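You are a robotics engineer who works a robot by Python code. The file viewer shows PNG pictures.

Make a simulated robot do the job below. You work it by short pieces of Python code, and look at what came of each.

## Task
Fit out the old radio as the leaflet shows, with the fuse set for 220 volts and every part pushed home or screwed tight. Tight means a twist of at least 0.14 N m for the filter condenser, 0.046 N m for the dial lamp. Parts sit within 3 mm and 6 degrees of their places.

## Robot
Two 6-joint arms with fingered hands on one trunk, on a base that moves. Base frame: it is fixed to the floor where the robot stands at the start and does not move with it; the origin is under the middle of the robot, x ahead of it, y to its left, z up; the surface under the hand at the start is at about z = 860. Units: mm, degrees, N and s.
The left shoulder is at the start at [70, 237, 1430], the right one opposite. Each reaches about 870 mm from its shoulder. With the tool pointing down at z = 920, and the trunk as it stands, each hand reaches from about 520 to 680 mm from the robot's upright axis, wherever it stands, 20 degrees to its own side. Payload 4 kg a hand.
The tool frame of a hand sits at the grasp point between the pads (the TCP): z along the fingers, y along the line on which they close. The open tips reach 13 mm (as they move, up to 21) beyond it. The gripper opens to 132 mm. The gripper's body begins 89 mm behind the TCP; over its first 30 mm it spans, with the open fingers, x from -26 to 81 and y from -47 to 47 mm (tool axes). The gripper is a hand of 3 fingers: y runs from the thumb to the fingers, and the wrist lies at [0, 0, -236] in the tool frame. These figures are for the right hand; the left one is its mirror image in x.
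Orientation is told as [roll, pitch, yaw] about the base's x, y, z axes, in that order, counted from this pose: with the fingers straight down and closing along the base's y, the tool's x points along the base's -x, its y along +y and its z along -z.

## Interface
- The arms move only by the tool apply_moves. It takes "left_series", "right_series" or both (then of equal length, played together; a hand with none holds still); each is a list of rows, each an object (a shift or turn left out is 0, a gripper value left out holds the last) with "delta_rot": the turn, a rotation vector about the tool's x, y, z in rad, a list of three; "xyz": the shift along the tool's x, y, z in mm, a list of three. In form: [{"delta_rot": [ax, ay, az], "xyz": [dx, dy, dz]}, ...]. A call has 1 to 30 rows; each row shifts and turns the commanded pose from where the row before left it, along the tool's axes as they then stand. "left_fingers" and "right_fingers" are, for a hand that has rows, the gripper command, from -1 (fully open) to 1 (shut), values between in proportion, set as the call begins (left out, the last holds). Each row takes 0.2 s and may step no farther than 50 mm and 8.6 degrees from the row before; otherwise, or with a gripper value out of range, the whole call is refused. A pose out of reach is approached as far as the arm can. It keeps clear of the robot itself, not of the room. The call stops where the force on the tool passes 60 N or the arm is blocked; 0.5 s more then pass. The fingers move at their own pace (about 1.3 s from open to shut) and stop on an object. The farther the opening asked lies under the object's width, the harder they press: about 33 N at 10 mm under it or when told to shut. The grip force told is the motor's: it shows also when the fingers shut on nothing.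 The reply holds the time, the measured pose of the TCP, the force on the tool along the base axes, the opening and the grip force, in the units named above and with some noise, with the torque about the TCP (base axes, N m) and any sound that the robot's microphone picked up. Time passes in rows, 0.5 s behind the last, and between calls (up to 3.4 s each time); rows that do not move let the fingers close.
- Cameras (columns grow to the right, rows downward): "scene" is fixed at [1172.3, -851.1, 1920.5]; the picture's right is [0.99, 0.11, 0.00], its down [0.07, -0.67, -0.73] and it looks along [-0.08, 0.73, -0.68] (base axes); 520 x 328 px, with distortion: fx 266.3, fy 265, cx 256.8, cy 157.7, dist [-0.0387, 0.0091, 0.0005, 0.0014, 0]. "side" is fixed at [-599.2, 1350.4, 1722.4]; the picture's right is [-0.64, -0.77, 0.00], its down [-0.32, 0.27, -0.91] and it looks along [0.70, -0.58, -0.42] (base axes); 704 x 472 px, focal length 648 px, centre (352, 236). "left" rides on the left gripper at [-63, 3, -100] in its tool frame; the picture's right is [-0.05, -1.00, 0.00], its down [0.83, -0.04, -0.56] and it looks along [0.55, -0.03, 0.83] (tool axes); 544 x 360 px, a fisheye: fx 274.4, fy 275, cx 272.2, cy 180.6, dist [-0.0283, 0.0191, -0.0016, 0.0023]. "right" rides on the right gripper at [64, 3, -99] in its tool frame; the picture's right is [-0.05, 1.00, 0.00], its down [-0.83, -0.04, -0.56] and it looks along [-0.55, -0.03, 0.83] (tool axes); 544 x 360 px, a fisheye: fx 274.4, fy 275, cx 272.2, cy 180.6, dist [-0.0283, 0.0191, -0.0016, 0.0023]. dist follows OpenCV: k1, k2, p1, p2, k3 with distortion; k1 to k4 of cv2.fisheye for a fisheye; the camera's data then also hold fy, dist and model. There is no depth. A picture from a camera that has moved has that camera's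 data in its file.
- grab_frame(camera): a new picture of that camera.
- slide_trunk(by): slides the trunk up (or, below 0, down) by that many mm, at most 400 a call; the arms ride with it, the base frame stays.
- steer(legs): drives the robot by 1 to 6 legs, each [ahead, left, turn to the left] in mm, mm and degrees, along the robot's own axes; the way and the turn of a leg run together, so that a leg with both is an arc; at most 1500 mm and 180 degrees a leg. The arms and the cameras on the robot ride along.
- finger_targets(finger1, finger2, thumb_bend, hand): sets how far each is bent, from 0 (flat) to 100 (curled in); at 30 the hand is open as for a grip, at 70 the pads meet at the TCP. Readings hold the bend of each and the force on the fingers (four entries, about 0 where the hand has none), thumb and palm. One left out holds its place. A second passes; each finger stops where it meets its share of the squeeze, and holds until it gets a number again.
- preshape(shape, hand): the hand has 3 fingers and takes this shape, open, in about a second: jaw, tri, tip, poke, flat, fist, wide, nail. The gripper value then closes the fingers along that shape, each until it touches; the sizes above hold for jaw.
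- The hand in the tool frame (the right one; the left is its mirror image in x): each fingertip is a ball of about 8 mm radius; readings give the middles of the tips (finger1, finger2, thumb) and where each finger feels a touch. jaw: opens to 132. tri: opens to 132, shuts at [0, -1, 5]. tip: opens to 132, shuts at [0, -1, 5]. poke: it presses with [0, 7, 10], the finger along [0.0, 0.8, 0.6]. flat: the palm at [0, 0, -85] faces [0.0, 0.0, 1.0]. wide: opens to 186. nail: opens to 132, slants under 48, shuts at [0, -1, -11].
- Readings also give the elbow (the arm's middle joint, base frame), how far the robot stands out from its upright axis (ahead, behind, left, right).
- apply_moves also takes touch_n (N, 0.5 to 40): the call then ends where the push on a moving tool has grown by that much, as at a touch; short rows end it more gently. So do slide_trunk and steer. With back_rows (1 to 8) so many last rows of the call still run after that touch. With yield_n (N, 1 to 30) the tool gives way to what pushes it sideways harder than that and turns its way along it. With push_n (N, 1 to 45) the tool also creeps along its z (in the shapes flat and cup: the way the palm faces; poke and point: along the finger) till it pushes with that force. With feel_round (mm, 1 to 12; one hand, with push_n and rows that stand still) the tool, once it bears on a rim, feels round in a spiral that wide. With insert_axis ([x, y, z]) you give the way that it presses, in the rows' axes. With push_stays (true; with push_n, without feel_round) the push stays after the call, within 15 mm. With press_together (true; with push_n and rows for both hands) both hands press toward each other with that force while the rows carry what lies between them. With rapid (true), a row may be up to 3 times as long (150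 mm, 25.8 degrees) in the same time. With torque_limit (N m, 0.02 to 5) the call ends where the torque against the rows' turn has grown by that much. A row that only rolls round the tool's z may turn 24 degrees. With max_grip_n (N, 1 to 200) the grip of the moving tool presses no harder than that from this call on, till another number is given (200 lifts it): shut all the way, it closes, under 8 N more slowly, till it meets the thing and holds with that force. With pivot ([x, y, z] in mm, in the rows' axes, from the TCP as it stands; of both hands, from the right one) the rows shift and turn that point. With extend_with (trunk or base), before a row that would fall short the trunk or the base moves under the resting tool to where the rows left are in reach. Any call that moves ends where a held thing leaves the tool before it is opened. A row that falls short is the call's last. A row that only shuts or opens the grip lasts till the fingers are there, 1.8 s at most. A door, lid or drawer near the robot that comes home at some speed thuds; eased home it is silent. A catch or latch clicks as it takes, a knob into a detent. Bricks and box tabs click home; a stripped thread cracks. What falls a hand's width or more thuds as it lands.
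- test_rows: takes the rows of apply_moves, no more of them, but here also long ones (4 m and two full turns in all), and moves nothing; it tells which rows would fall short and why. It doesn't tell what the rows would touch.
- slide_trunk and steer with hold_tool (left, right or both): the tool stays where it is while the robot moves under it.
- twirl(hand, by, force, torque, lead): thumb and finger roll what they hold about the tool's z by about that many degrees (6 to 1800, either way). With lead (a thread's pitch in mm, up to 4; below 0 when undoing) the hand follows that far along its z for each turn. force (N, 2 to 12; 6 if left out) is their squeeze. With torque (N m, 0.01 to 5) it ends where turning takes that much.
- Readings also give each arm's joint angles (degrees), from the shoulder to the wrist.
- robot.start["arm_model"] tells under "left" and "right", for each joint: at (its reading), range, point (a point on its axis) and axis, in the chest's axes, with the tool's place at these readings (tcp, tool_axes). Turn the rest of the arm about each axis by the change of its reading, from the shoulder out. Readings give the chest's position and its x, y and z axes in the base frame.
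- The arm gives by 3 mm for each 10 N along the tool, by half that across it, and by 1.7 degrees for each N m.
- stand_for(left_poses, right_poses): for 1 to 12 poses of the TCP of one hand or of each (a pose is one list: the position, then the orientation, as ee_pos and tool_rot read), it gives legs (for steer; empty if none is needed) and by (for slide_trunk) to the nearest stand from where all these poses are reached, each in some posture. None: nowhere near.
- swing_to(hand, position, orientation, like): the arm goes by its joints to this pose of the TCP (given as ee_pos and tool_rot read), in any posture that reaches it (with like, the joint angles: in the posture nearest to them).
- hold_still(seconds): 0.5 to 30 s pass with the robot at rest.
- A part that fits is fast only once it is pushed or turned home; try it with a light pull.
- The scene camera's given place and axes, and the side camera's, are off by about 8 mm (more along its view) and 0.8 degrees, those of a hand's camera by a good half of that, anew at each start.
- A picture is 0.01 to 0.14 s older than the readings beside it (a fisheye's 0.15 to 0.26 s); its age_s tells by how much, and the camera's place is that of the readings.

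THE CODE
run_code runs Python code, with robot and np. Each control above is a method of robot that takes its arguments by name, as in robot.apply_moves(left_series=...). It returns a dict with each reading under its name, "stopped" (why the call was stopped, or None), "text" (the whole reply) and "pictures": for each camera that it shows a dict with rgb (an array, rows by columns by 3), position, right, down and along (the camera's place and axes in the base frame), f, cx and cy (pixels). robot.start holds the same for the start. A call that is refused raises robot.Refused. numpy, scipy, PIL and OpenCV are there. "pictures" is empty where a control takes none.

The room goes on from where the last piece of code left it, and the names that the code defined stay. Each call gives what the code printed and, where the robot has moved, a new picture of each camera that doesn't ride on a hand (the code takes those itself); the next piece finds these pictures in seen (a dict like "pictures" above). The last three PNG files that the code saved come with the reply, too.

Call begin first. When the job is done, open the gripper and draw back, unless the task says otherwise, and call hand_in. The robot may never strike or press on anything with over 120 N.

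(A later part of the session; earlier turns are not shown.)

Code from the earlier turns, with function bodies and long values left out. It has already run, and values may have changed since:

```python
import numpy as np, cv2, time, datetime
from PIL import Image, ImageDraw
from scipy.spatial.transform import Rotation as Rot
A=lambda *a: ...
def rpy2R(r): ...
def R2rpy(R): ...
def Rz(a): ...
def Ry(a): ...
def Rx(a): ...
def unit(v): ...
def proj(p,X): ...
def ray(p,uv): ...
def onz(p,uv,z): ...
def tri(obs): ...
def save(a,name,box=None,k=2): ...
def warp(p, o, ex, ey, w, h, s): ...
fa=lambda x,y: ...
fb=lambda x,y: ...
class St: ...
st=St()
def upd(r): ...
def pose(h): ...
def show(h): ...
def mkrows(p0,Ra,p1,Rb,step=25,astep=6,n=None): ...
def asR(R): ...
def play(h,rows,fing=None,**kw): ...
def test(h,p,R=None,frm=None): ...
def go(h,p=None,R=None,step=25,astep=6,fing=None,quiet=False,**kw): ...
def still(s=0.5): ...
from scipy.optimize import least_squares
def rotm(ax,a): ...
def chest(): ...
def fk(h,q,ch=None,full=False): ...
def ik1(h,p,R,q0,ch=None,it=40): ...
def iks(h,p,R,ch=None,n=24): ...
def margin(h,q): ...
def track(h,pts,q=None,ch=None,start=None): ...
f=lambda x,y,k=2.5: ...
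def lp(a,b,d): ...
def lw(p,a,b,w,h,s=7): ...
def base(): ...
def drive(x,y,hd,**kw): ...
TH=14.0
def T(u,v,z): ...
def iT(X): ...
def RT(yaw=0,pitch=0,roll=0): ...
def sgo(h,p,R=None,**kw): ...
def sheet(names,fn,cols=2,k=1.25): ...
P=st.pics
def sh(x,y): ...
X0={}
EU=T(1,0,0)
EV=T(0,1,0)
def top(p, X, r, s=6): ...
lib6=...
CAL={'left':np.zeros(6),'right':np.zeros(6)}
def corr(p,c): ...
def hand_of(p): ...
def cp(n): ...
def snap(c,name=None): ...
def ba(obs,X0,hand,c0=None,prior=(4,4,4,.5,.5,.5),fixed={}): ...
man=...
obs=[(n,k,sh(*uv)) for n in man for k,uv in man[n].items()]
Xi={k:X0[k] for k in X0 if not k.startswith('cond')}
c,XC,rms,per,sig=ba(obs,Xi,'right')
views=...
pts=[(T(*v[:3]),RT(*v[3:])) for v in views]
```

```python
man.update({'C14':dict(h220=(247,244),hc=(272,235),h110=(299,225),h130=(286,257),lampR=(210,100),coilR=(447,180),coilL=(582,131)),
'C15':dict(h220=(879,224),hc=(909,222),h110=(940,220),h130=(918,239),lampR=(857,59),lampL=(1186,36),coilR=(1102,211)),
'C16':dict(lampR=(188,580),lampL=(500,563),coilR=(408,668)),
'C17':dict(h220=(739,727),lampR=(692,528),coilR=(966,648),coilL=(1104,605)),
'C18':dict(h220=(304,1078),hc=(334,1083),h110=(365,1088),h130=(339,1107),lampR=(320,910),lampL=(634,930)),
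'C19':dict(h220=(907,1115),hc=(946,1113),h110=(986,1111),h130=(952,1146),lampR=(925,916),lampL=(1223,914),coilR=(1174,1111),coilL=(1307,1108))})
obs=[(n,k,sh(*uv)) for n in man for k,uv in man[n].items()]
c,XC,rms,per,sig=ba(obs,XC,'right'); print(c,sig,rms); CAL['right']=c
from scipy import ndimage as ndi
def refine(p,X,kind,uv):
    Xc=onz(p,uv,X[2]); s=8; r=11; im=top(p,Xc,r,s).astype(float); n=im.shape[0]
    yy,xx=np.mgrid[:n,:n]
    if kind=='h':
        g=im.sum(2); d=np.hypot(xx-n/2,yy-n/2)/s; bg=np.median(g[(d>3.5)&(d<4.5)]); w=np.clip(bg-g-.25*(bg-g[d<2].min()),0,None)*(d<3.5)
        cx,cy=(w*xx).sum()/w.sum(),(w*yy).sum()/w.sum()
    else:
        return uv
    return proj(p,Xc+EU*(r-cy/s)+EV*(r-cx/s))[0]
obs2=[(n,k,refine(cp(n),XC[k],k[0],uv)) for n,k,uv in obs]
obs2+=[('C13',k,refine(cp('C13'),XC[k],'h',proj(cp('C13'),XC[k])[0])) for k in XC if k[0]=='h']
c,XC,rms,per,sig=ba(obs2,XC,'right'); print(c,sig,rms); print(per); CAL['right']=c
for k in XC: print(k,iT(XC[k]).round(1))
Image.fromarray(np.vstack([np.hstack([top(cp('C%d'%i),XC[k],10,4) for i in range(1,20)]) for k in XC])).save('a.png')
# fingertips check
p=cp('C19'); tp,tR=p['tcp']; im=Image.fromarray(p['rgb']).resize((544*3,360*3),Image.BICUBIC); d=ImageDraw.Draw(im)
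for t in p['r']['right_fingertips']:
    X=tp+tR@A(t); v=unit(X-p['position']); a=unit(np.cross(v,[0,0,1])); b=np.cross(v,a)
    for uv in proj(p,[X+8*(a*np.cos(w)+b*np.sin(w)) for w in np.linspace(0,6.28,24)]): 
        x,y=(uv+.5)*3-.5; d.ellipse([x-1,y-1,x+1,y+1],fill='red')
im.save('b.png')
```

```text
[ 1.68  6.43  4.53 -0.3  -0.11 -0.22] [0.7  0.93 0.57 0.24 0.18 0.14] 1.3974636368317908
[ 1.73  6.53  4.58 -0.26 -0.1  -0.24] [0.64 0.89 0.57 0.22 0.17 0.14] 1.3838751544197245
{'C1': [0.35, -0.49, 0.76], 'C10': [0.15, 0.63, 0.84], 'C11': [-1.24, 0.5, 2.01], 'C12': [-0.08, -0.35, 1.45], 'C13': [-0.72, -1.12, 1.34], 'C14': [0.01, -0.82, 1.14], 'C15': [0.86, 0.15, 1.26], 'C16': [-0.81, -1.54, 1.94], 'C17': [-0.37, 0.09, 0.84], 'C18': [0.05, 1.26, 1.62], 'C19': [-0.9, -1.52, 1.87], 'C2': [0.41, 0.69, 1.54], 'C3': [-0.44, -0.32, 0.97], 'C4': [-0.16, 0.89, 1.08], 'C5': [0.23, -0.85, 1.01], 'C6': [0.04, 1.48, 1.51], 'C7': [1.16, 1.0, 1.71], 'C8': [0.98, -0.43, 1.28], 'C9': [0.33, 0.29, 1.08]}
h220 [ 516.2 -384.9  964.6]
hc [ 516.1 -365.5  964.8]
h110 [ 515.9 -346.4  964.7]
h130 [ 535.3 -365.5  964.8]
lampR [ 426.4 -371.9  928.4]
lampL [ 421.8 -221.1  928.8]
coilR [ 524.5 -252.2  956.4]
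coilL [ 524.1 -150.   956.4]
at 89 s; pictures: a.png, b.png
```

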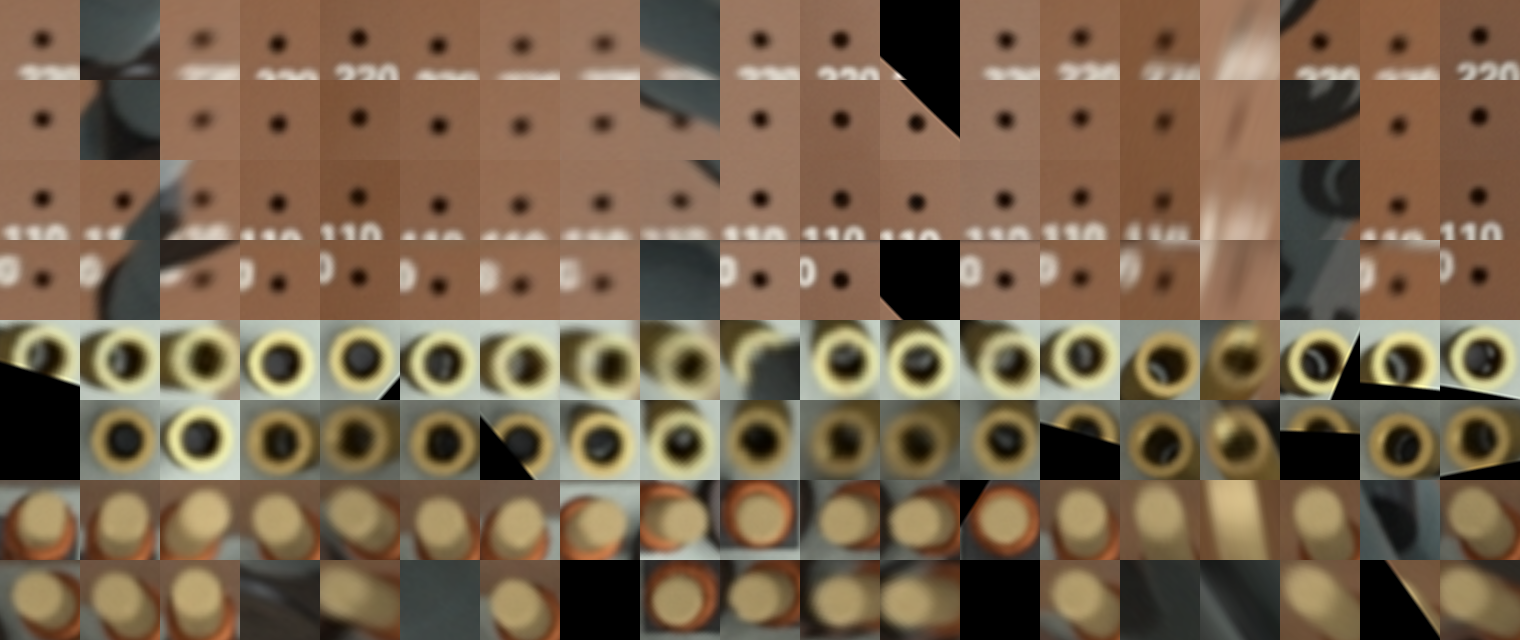

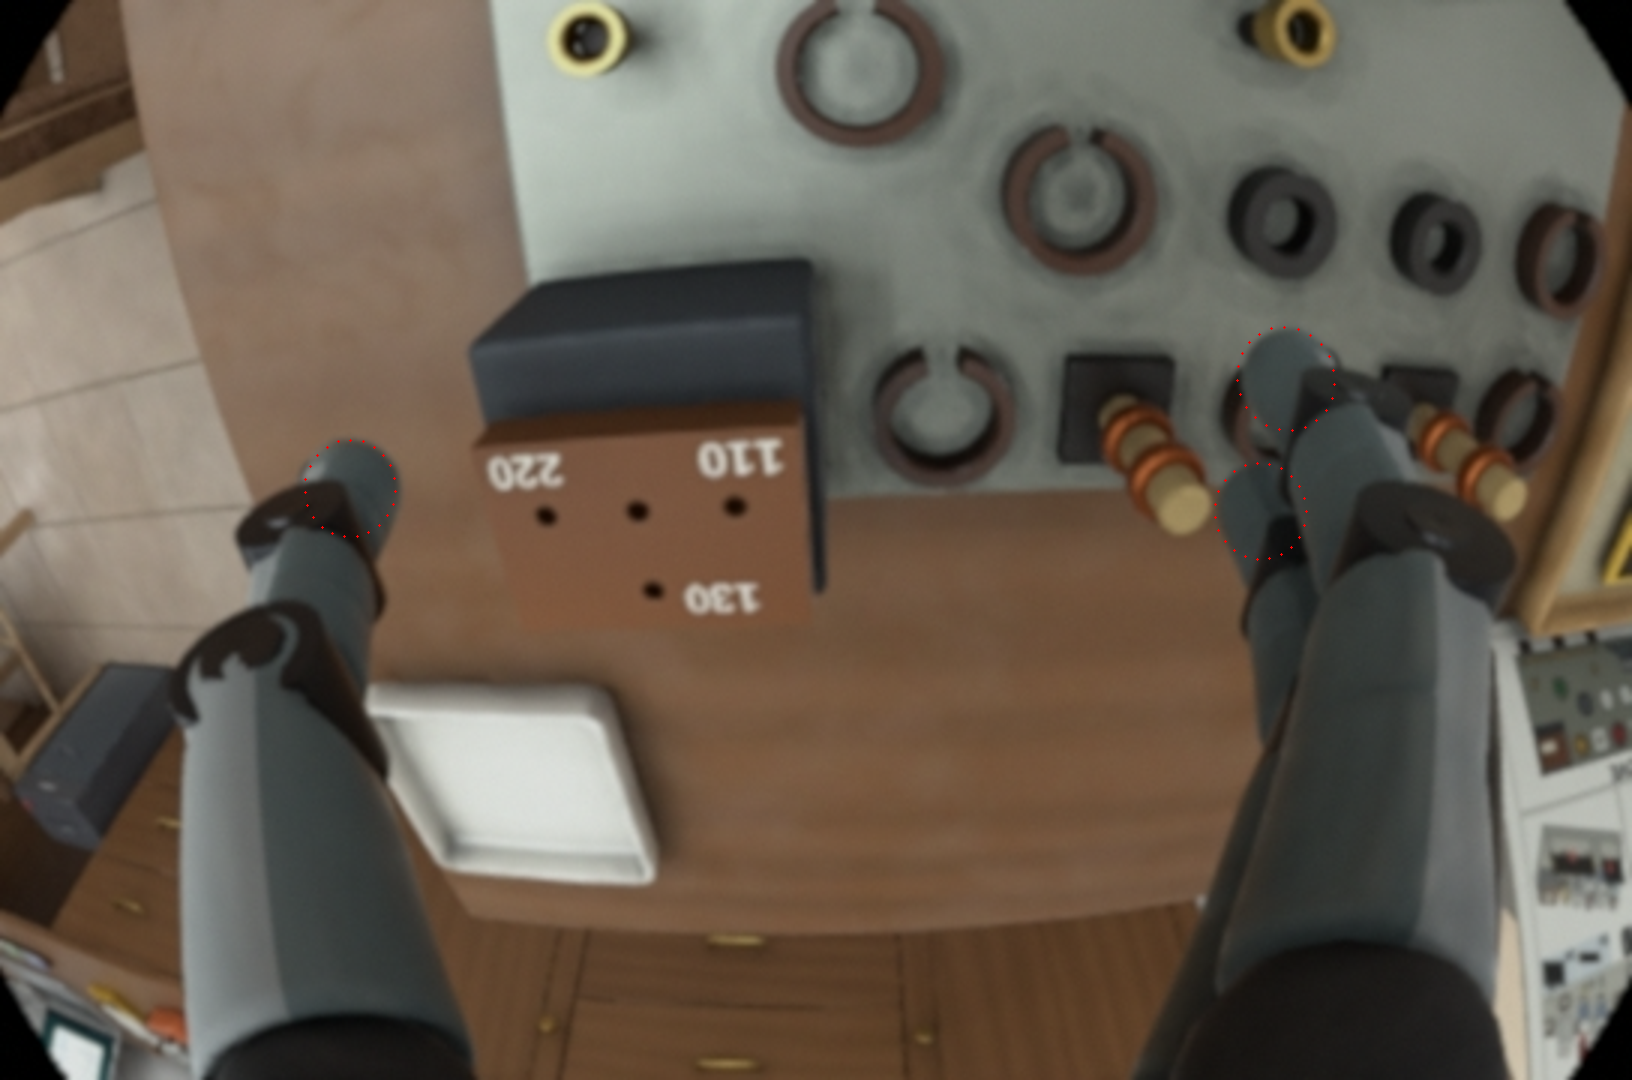

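```python
lib7=r'''
from scipy import ndimage as ndi
from scipy.optimize import minimize
EU=T(1,0,0); EV=T(0,1,0); EZ=A(0,0,1)
def top(p,X,r,s=6): return warp(p,A(X)+EU*r+EV*r,-EV,-EU,2*r,2*r,s)
def circ(X,r,n=48,ax=None):
    w=np.linspace(0,2*np.pi,n,endpoint=False)
    if ax is None: a,b=EU,EV
    else:
        ax=unit(ax); a=unit(np.cross(ax,[.3,.5,.81])); b=np.cross(ax,a)
    return A(X)+r*(np.outer(np.cos(w),a)+np.outer(np.sin(w),b))
def samp(p,X):
    uv=proj(p,X)
    if 'f32' not in p: p['f32']=p['rgb'].astype(np.float32)
    ok=(uv[:,0]>2)&(uv[:,0]<541)&(uv[:,1]>2)&(uv[:,1]<357)
    v=np.stack([ndi.map_coordinates(p['f32'][...,c],[uv[:,1],uv[:,0]],order=1,mode='nearest') for c in range(3)],1)
    return v,ok
def crop(p,X,half,k=None,size=330,draw=(),flip=False):
    # crop round the 3D point X, half width in mm; draw: list of 3D polylines/points
    c=proj(p,X)[0]; hp=half*p['f']/np.linalg.norm(A(X)-p['position']); k=size/(2*hp)
    M=np.array([[k,0,size/2-k*c[0]],[0,k,size/2-k*c[1]]])
    im=Image.fromarray(cv2.warpAffine(p['rgb'],M,(size,size),flags=cv2.INTER_CUBIC)); d=ImageDraw.Draw(im)
    for j,L in enumerate(draw):
        for uv in proj(p,L):
            x,y=M@A(uv[0],uv[1],1); d.rectangle([x-.6,y-.6,x+.6,y+.6],fill=['red','cyan','lime','magenta','yellow'][j%5])
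    a=np.array(im); return a[::-1,::-1] if flip else a
def grid(ims,fn,cols=4):
    ims=list(ims)
    while len(ims)%cols: ims.append(ims[0]*0)
    Image.fromarray(np.vstack([np.hstack(ims[i:i+cols]) for i in range(0,len(ims),cols)])).save(fn)
def seg(a,b,n=20): return A(a)+np.outer(np.linspace(0,1,n),A(b)-A(a))
def shifted(p,d):
    q=dict(p); q['position']=p['position']+A(d); return q
def topgrid(p,u0,u1,v0,v1,z,s=4,step=10,fn=None):
    im=Image.fromarray(warp(p,T(u1,v1,z),-EV,-EU,v1-v0,u1-u0,s)); d=ImageDraw.Draw(im)
    for u in range(int(np.ceil(u0/step))*step,int(u1)+1,step):
        for v in range(int(np.ceil(v0/step))*step,int(v1)+1,step):
            x,y=(v1-v)*s,(u1-u)*s; d.point([x,y],fill='cyan'); d.point([x+1,y],fill='blue')
        if u%(2*step)==0: d.text((1,(u1-u)*s-5),str(u),fill='yellow')
    for v in range(int(np.ceil(v0/step))*step,int(v1)+1,step):
        if v%(2*step)==0: d.text(((v1-v)*s-10,1),str(v),fill='yellow')
    if fn: im.save(fn)
    return np.array(im)
'''
open('lib7.py','w').write(lib7); exec(lib7)
# per-view translation
PV={}
for n in sorted({o[0] for o in obs2}):
    o=[(k,uv) for m,k,uv in obs2 if m==n]; p=cp(n)
    s=least_squares(lambda d:np.r_[(proj(shifted(p,d),[XC[k] for k,_ in o])-np.array([uv for _,uv in o])).ravel(),.5*d],np.zeros(3))
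    PV[n]=shifted(p,s.x); print(n,iT(s.x),np.sqrt((s.fun[:-3]**2).mean()).round(2))
a=topgrid(PV['C10'],375,565,-410,-60,905); b=topgrid(PV['C2'],375,565,-410,-60,905)
grid([a,b],'a.png',1)
```

```text
C1 [-0.36  0.33 -0.03] 0.34
C10 [-0.5  -0.18 -0.14] 0.37
C11 [0.28 0.81 2.54] 0.7
C12 [ 0.52 -0.48  1.31] 0.77
C13 [-0.09  0.77 -0.57] 0.08
C14 [-0.97  0.44  0.54] 0.43
C15 [ 0.81  0.44 -0.58] 0.51
C16 [-0.08 -0.59 -1.13] 0.42
C17 [ 0.26 -0.34 -0.34] 0.45
C18 [0.91 0.06 0.21] 0.68
C19 [-0.66 -0.56 -0.87] 0.44
C2 [0.17 0.51 1.4 ] 0.69
C3 [-0.36 -0.24  0.19] 0.59
C4 [ 0.34 -0.15  0.87] 0.3
C5 [-0.43 -0.25 -0.66] 0.3
C6 [0.88 0.03 0.87] 0.09
C7 [1.16 0.19 0.55] 0.45
C8 [ 0.9   0.21 -0.22] 0.46
C9 [ 0.27 -0.12  0.83] 0.62
at 89 s; pictures: a.png
```

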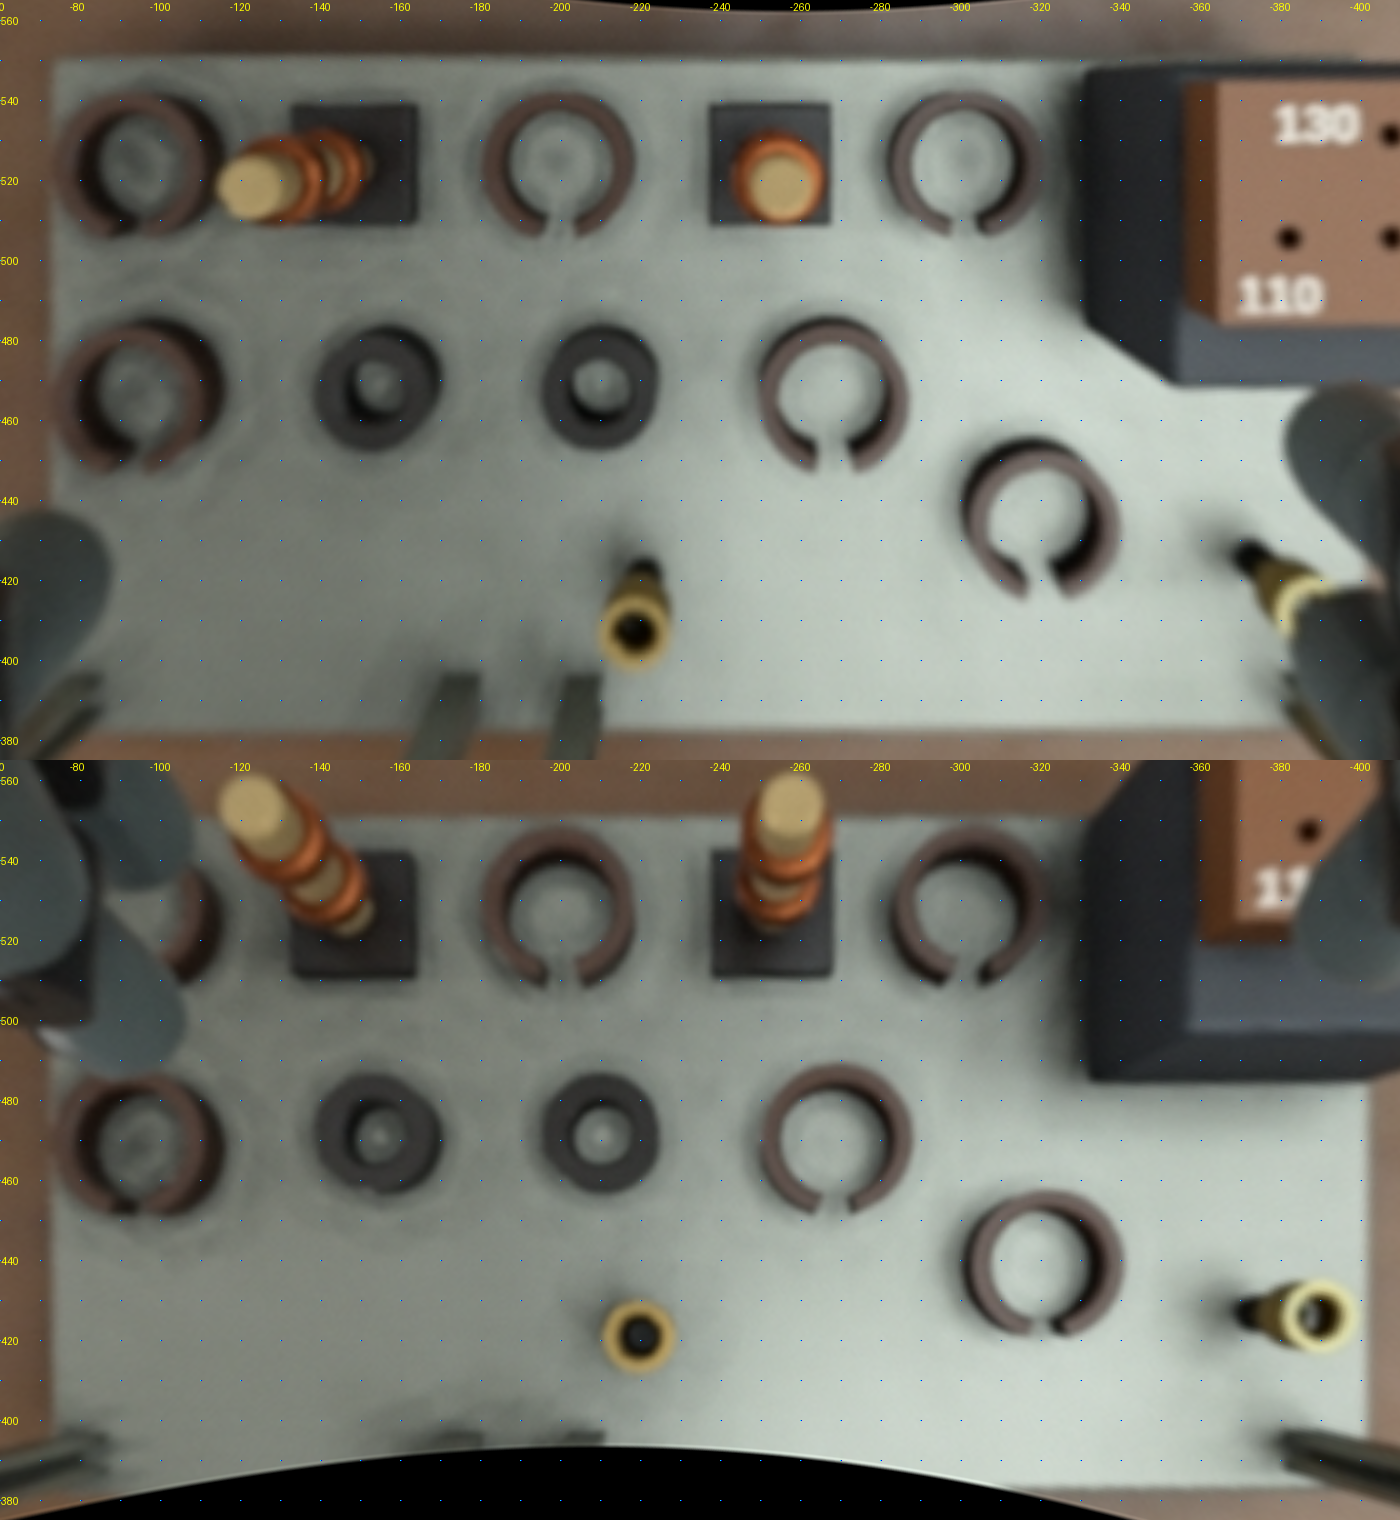

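```python
guess={'redL':(524.5,-97.5),'redR':(524.5,-200),'gold':(524.5,-301),'glass':(468,-97.5),'grey':(468,-267),'green':(438,-318),'condL':(469.5,-155),'condR':(469.5,-210)}
def fingermask(p):
    m=np.zeros((360,544),np.uint8)
    if p['hand']=='right':
        cv2.fillPoly(m,[np.array([(50,360),(50,200),(72,160),(105,140),(140,150),(138,260),(165,360)]),np.array([(372,360),(400,160),(405,105),(445,105),(480,135),(512,180),(508,360)])],1)
    return m
FM=fingermask(PV['C1'])
def vis(p,X):
    uv=proj(p,X); ok=(uv[:,0]>3)&(uv[:,0]<540)&(uv[:,1]>3)&(uv[:,1]<356); 
    i=np.clip(uv.round().astype(int),0,[543,359]); return ok&(FM[i[:,1],i[:,0]]==0)
def cylscore(views,c,r,z0,z1):
    # silhouette contrast of an upright cylinder
    tot=0;n=0
    for p in views:
        w=np.linspace(0,2*np.pi,48,endpoint=False); N=np.outer(np.cos(w),EU)+np.outer(np.sin(w),EV)
        C=T(c[0],c[1],0); facing=N@(p['position']-C)>r
        Z=np.where(facing,z0,z1)[:,None]*EZ
        Xi=C+N*(r-.7)+Z; Xo=C+N*(r+.7)+Z; ok=vis(p,Xi)
        a,_=samp(p,Xi); b,_=samp(p,Xo); tot+=((b-a).mean(1)*ok).sum(); n+=ok.sum()
    return tot/n
VS=[PV[n] for n in PV if n not in('C16',)]
SOCK={}
for k,g in guess.items():
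    r0=14.5 if k.startswith('cond') else 18.5
    s=minimize(lambda x:-cylscore(VS,x[:2],x[2],x[3],x[4]),[*g,r0,906,915],method='Powell',options=dict(xtol=.02,ftol=1e-4))
    SOCK[k]=s.x; print(k,s.x,-s.fun)
```

```text
redL [524.32 -98.62  17.8  904.57 915.43] 12.338569529618997
redR [ 524.49 -200.73   17.96  904.13  915.26] 19.245385318822255
gold [ 524.89 -299.51   17.95  904.39  914.7 ] 20.420566730997624
glass [467.89 -98.16  18.02 904.09 914.06] 15.194871214824634
grey [ 468.23 -267.46   18.03  904.53  914.77] 28.612263997395832
green [ 438.2  -317.81   18.03  905.34  914.66] 37.146450783169534
condL [ 469.95 -156.72   13.9   904.26  915.13] 24.592108327123697
condR [ 470.08 -211.05   13.91  903.98  914.87] 29.661787738663485
at 89 s; pictures: none, as the robot has not moved
```

```python
def dT(u,v,hd=0,**kw):
    x,y,_=T(u,v,0); r=drive(x,y,TH+hd,**kw); b=base(); print('base uv',iT((b[0],b[1],0))[:2]); return r
sgo('right',T(490,-260,1050),RT(0,0))
dT(-20,450)
still(); show('right'); print(iT(pose('right')[0]))
views=[(470,100,1040,0,0),(470,220,1040,0,0),(560,220,1040,0,0),(560,100,1040,0,0),(500,100,1040,-90,0),(480,100,1040,-179,0),(480,220,1040,-179,0),(500,200,1040,-90,0)]
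pts=[(T(*v[:3]),RT(*v[3:])) for v in views]
for i in range(len(pts)): print(track('right',pts[:i+1]))
```

```text
right t 89.9 p [ 538.  -134.9 1049.5] rpy [ 0.2 -0.2 13.8] F [1.1 0.4 0.1] M [-0.01 -0.03  0.  ] w 131.9 g 0.0 q [  22   12    0   88   11 -109  -91]
base [-130.4  436.8   13.9]
base uv [-20.86 455.37]
right t 93.4 p [ 459.   242.9 1047.5] rpy [ 0.1 -0.2 14.1] F [ 0.6 -0.4  0.2] M [-0.02  0.    0.  ] w 131.9 g 0.1 q [  22   14    0   86   14 -108  -91]
[ 504.13  124.64 1047.5 ]
(array([  16.,   21.,    0.,   89.,   21., -106.,  -90.]), np.float64(8.1), np.float64(0.0))
(array([  16.,    1.,    0.,   94.,    2., -110.,  -90.]), np.float64(5.0), np.float64(0.0))
(array([  33.,    1.,    0.,   68.,    1., -101.,  -90.]), np.float64(5.0), np.float64(0.0))
(array([ 35.,  15.,   0.,  63.,  13., -98., -97.]), np.float64(5.0), np.float64(0.0))
(array([  22.,   19.,    0.,   81.,   18., -104.,   -3.]), np.float64(5.0), np.float64(0.0))
(array([  18.,   20.,    0.,   87.,   20., -105.,   88.]), np.float64(5.0), np.float64(0.1))
(array([  18.,    1.,    0.,   91.,    2., -109.,   89.]), np.float64(5.0), np.float64(0.1))
(array([  21.,    4.,    0.,   86.,    5., -108.,   -0.]), np.float64(5.0), np.float64(0.1))
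at 93 s; pictures: scene, side
```

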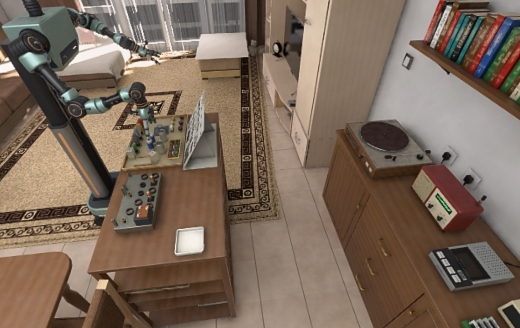

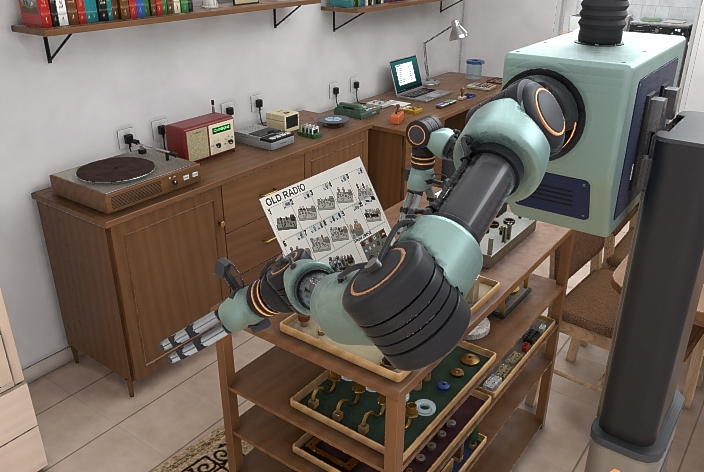

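```python
views=[(410,100,1030,0,0),(410,220,1030,0,0),(560,220,1040,0,0),(560,100,1040,0,0),(480,120,1040,-90,0),(470,100,1040,-179,0),(470,220,1040,-179,0),(480,200,1040,-90,0)]
for i,v in enumerate(views):
    sgo('right',T(*v[:3]),RT(*v[3:]),astep=8,quiet=True); still(1.0); snap('right','T%d'%(i+1))
sheet(['T%d'%i for i in range(1,5)],'a.png',k=1.5); sheet(['T%d'%i for i in range(5,9)],'b.png',k=1.5)
```

```text
at 118 s; pictures: scene, side, a.png, b.png
```

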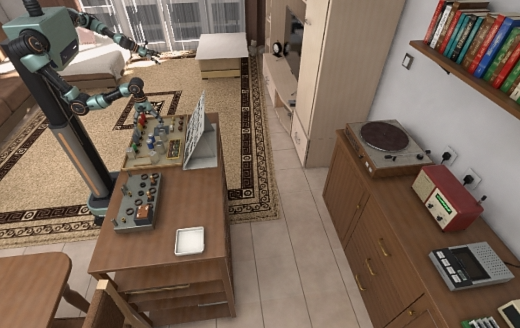

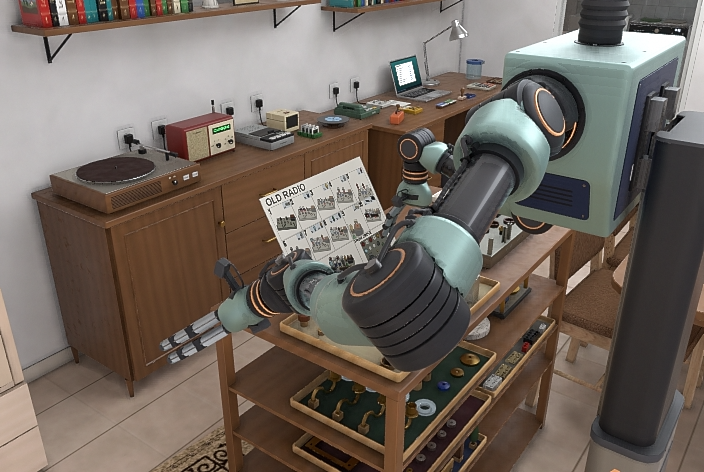

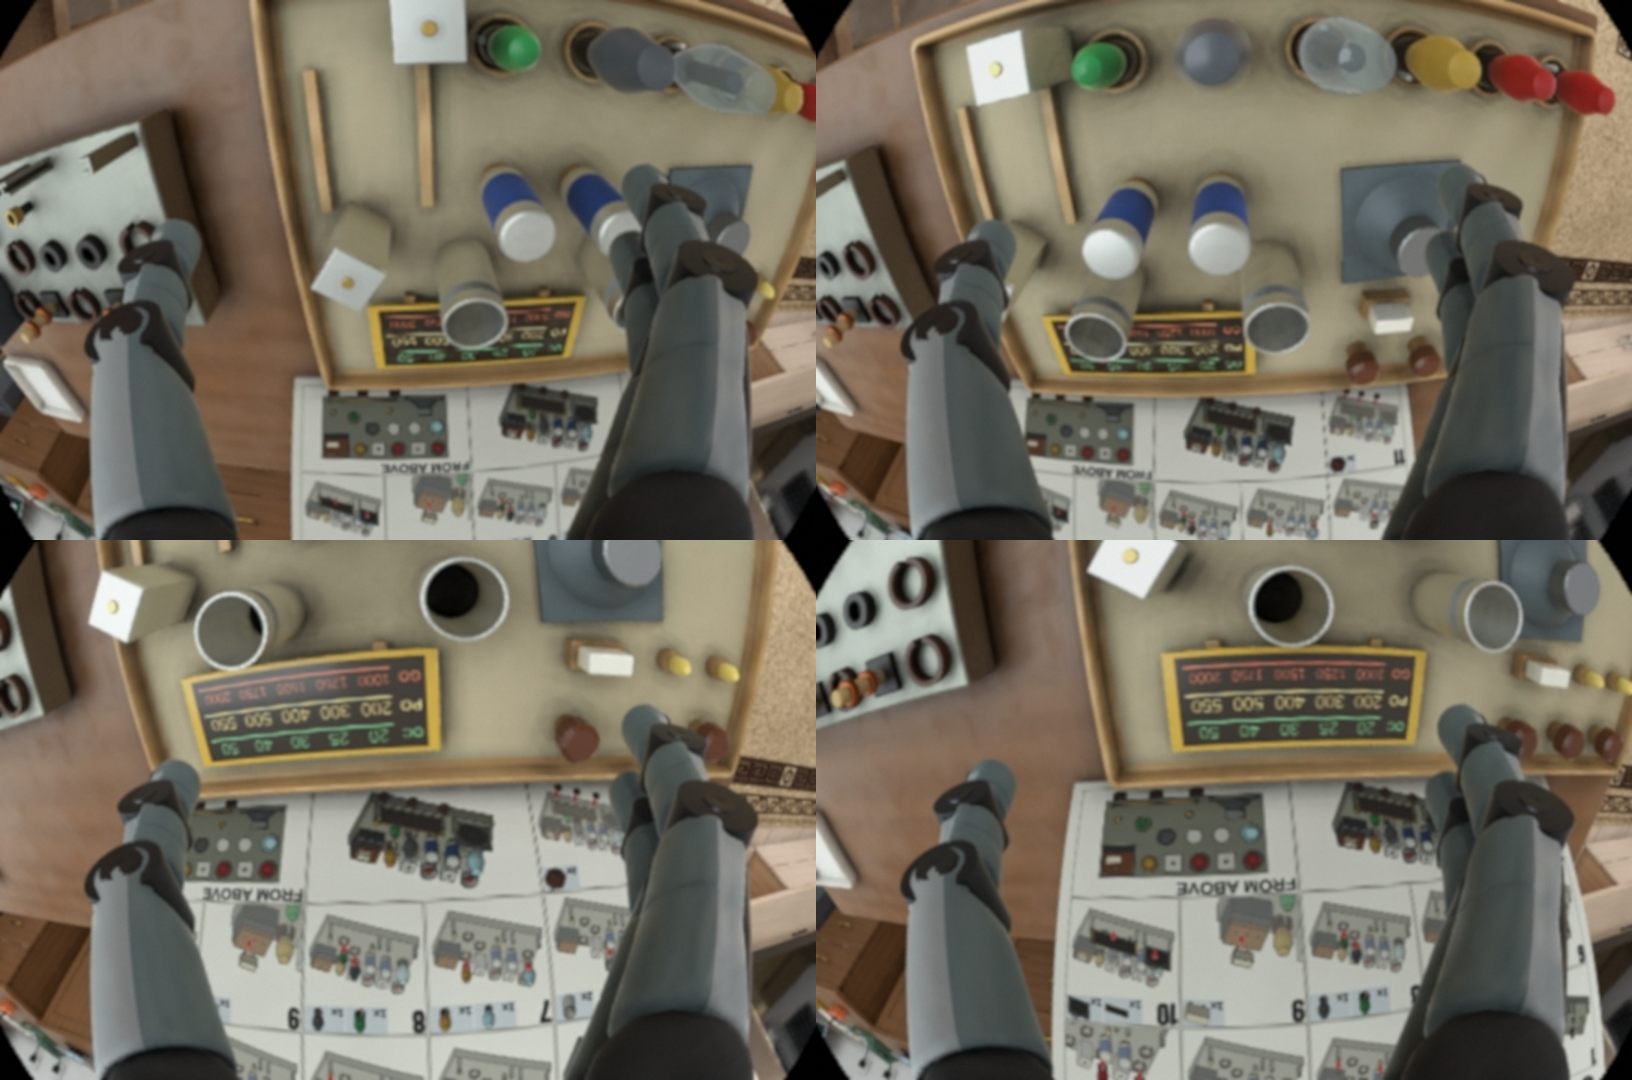

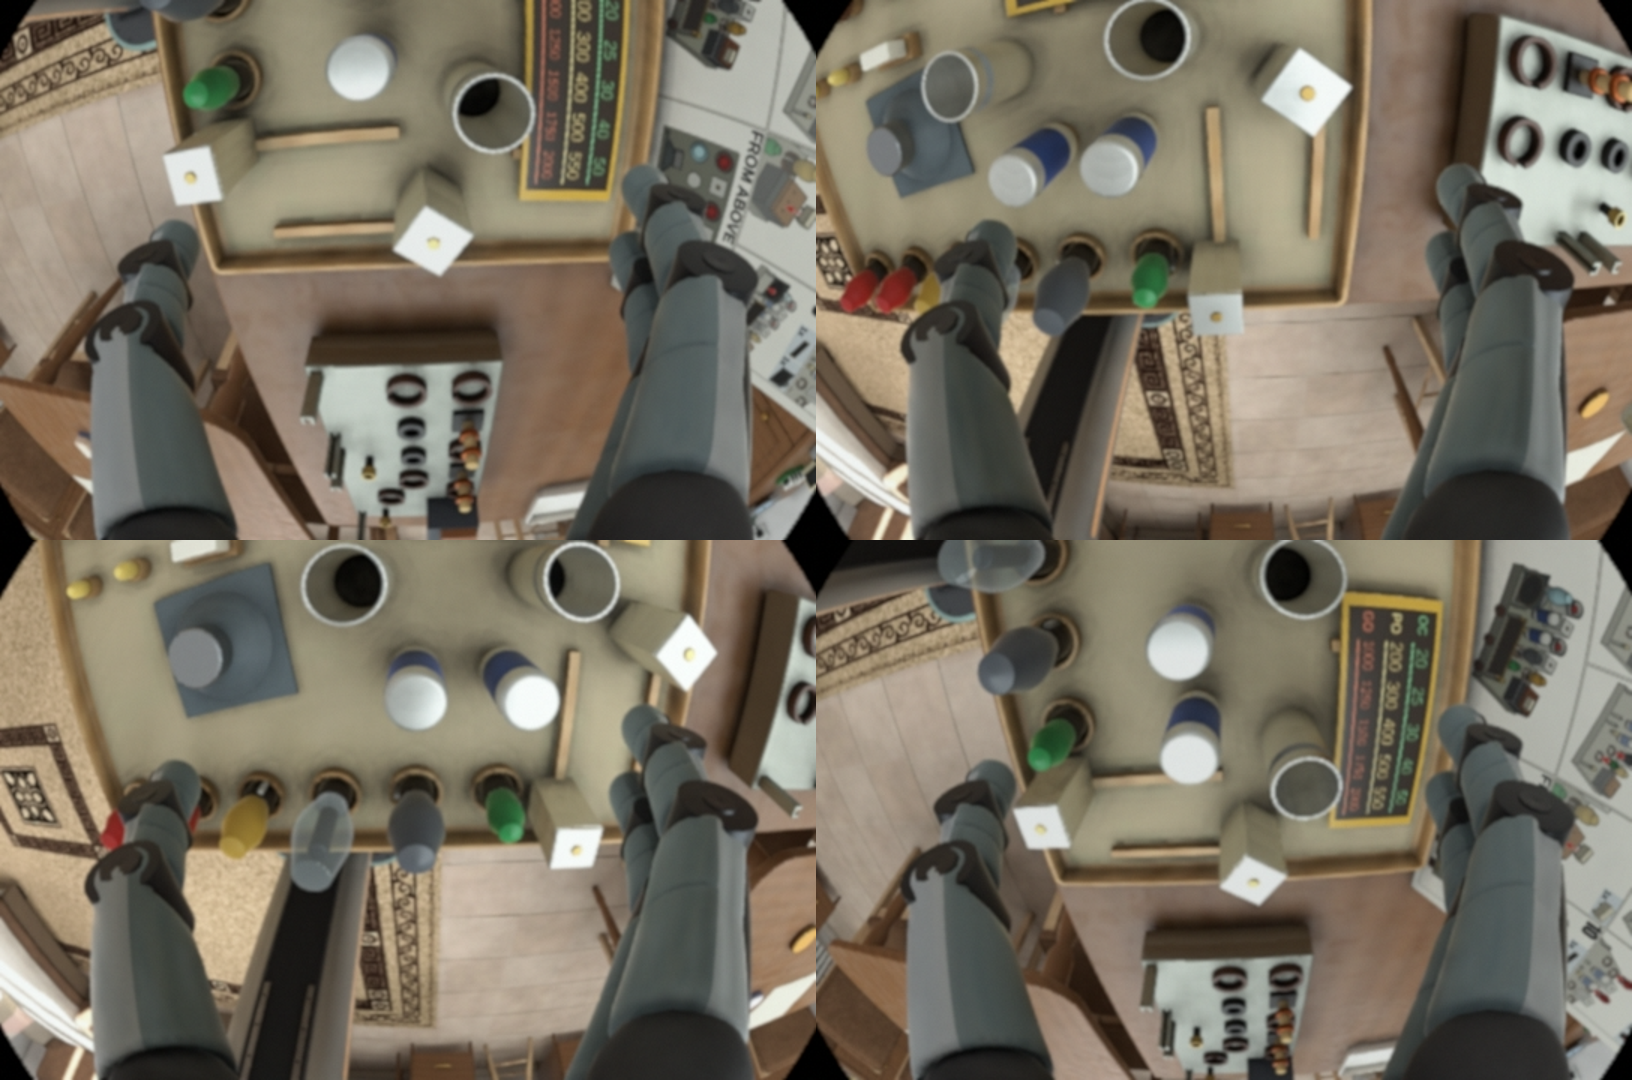

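```python
def s15(x,y): return (((x%816)+.5)/1.5-.5,((y%540)+.5)/1.5-.5)
pk={'condA':dict(T1=(526,235),T2=(1111,252),T5=(359,69),T6=(1108,169),T7=(531,704),T8=(1189,757)),
'condB':dict(T2=(1219,247),T6=(1012,181),T7=(416,702),T8=(1179,652)),
'canA':dict(T1=(428,28),T2=(995,69),T5=(190,178),T6=(1216,317),T7=(576,851),T8=(1040,829)),
'canB':dict(T1=(347,284),T3=(112,607),T4=(1131,556),T5=(433,243),T6=(1307,93),T7=(689,655),T8=(1253,883)),
'shA':dict(T1=(474,322),T2=(1096,335),T3=(231,631),T4=(1291,606),T5=(492,113),T6=(1147,39),T7=(582,582),T8=(1306,788)),
'shB':dict(T2=(1276,326),T3=(464,598),T4=(1494,616),T6=(950,86),T7=(344,584),T8=(1303,578))}
XT={}
for k,o in pk.items():
    X,e=tri([(cp(n),s15(*uv)) for n,uv in o.items()]); XT[k]=X; print(k,iT(X),e)
ims=[]
for k in ['condA','condB']:
    X=XT[k]
    for n in ['T1','T2','T6','T7']:
        ims.append(crop(cp(n),X-A(0,0,35),45,size=400,draw=[circ(X,15),circ(X-A(0,0,60),15),circ(A(X[0],X[1],866),14)]))
grid(ims,'a.png')
topgrid(cp('T7'),330,600,0,480,866,s=3,fn='b.png');
```

```text
condA [459.56 159.56 944.22] [0.8, 1.9, 0.7, 0.5, 1.4, 0.8]
condB [459.75 217.16 944.93] [1.8, 0.8, 0.7, 1.4]
canA [354.   110.57 935.33] [0.7, 2.0, 0.3, 0.7, 0.4, 1.0]
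canB [492.49  58.75 935.27] [0.4, 0.4, 0.6, 0.7, 0.3, 0.6, 0.7]
shA [523.29 134.36 938.64] [0.6, 1.7, 0.3, 1.3, 1.4, 1.0, 1.2, 0.6]
shB [519.5  249.49 938.48] [1.3, 1.0, 0.7, 0.9, 1.6, 0.9]
at 118 s; pictures: a.png, b.png
```

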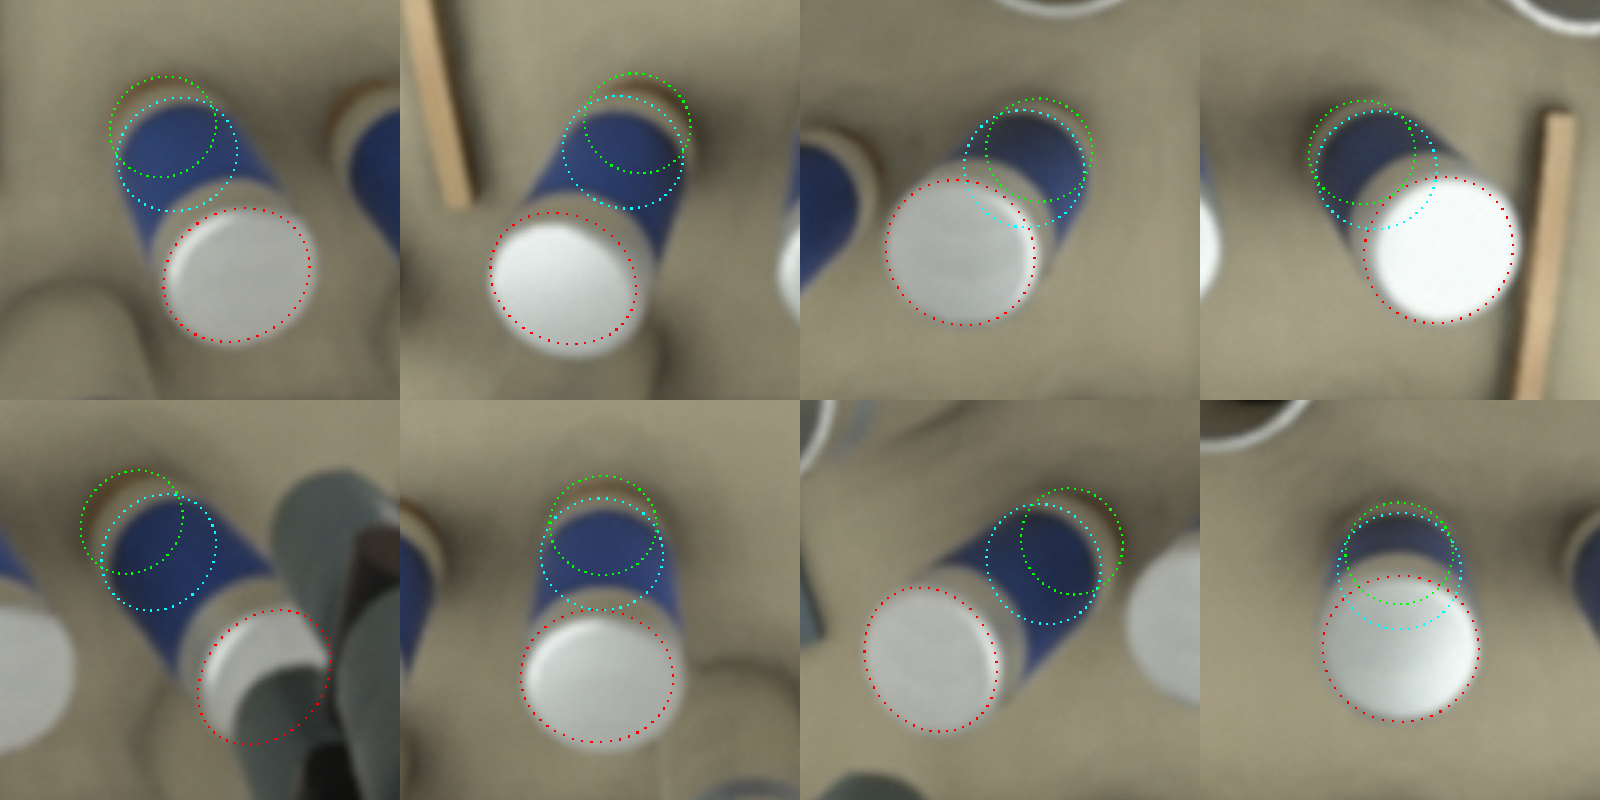

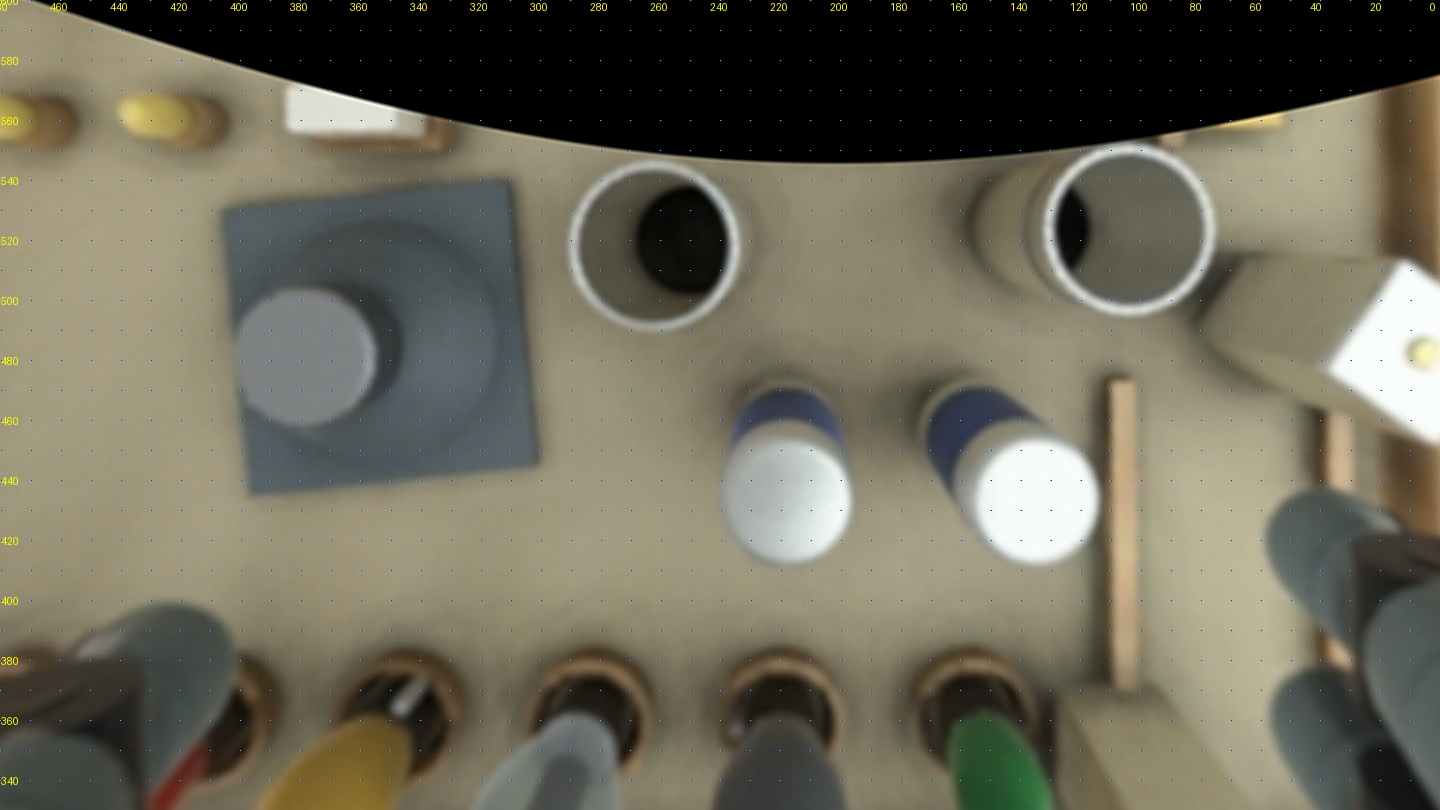

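```python
def rel(x,y,z):
    b=base(); return A(b[0],b[1],0)+Rz(b[2])@A(x,y,z)
show('left'); print(iT(pose('left')[0]))
for pp,R in [(rel(470,40,1050),RT(-70,-85)),(rel(470,0,1000),RT(-80,-85)),(rel(400,-50,1000),RT(-60,-85))]:
    print(iT(pp),[ (np.round(q),np.round(iT(fk('left',q,full=True)[2][2]))) for q in iks('left',pp,R)])
    print(track('left',[(rel(540,250,1120),RT(-20,-70)),(pp,R)]))
```

```text
left t 118.5 p [ 240.7  965.5 1135.7] rpy [  0.9 -54.2  20.5] F [ 0.1  1.  -0.2] M [0.01 0.03 0.01] w 131.6 g 0.0 q [-34  72   0 123  -1 -39 166]
[ 467.13  878.59 1135.7 ]
[ 449.21  494.55 1050.  ] [(array([ -1.,   2.,   0.,  78.,  91., -70., -12.]), array([  67.,  713., 1169.])), (array([ -1.,   2.,   0.,  78., -89.,  70., 168.]), array([  67.,  713., 1169.]))]
(array([ -1.,   2.,   0.,  78.,  91., -70., -12.]), np.float64(21.3), np.float64(0.1))
[ 449.14  454.55 1000.  ] [(array([ 11.,  -1.,   0.,  54.,  88., -78., -25.]), array([ 135.,  693., 1182.])), (array([ 11.,  -1.,   0.,  54., -92.,  78., 155.]), array([ 135.,  693., 1182.]))]
(array([ 11.,  -1.,   0.,  54.,  88., -78., -25.]), np.float64(21.3), np.float64(0.1))
[ 379.06  404.67 1000.  ] [(array([-16., -13.,   0.,  80.,  86., -58., -27.]), array([ -11.,  629., 1181.])), (array([-16., -13.,   0.,  80., -94.,  58., 153.]), array([ -11.,  629., 1181.]))]
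(array([-16., -13.,   0.,  80.,  86., -58., -27.]), np.float64(10.2), np.float64(0.1))
at 118 s; pictures: none, as the robot has not moved
```

```python
sgo('left',rel(540,250,1120),RT(-20,-70),astep=8); sgo('left',rel(450,30,1060),RT(-75,-85),astep=8)
sgo('right',T(500,230,1020),RT(-90),astep=8)
def fingers(h,val,n=1,**kw):
    r=upd(robot.apply_moves(**{h+'_series':[{'xyz':[0,0,0]}]*n,h+'_fingers':float(val)},**kw)); return r
def ft(h):
    r=st.r; print(' w',r[h+'_width'],'g',r[h+'_gripper_force'],'tips',r[h+'_fingertips'],'ff',r[h+'_finger forces'],'bend',r[h+'_bend'],{k:v for k,v in r.items() if 'touch' in k})
ims=[]
for shp in ['jaw','tri','tip','nail']:
    upd(robot.preshape(shape=shp,hand='right'))
    fingers('right',0.55); still(); print(shp); ft('right')
    a=snap('left','Lh'+shp); b=snap('right')
    ims+= [crop(a,pose('right')[0]+A(0,0,30),90,size=400),crop(b,pose('right')[0],60,size=400)]
grid(ims,'a.png'); save(a,'b.png',k=2)
```

```text
left t 121.2 p [ 336.4  805.1 1118.2] rpy [  0.9 -70.1  -6.9] F [0.3 0.3 0.6] M [ 0.02 -0.02  0.02] w 131.6 g 0.0 q [-16  23   0 112  47 -27  63]
left t 123.7 p [ 298.4  575.  1061.6] rpy [ -4.8 -85.3 -56.3] F [ 0.   0.3 -0.6] M [ 0.   -0.01  0.02] w 131.6 g 0.1 q [ -3   4   0  81  92 -75 -10]
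right t 124.6 p [ 428.2  343.3 1017.2] rpy [ -0.1  -0.3 -75.7] F [-0.2 -0.4  0.5] M [-0.04  0.03  0.03] w 131.9 g 0.1 q [  19   -3    0   86   -3 -105    0]
jaw
 w 28.8 g 0.0 tips [[11.9, 21.3, 4.5], [-11.4, 21.7, 5.7], [0.1, -23.7, 3.4]] ff [0.1, 0.0, 0.0, 0.0, 0.0, 0.1] bend [61.0, 61.0, 61.0] {}
tri
 w 30.0 g 0.0 tips [[13.1, 23.0, 5.3], [-12.1, 23.0, 6.1], [-0.6, -23.8, 3.7]] ff [0.0, 0.0, 0.0, 0.0, 0.0, 0.0] bend [61.0, 61.0, 61.0] {}
tip
 w 29.6 g 0.1 tips [[12.3, 23.2, 5.0], [-11.6, 23.3, 4.7], [-0.3, -23.9, 3.7]] ff [0.0, 0.0, 0.0, 0.0, 0.1, 0.1] bend [61.0, 61.0, 61.0] {}
nail
 w 31.6 g 0.1 tips [[11.8, 22.8, -10.1], [-12.0, 23.7, -11.1], [0.5, -23.9, -12.3]] ff [0.0, 0.1, 0.1, 0.0, 0.0, 0.1] bend [66.0, 66.0, 50.0] {}
at 140 s; pictures: scene, side, a.png, b.png
```

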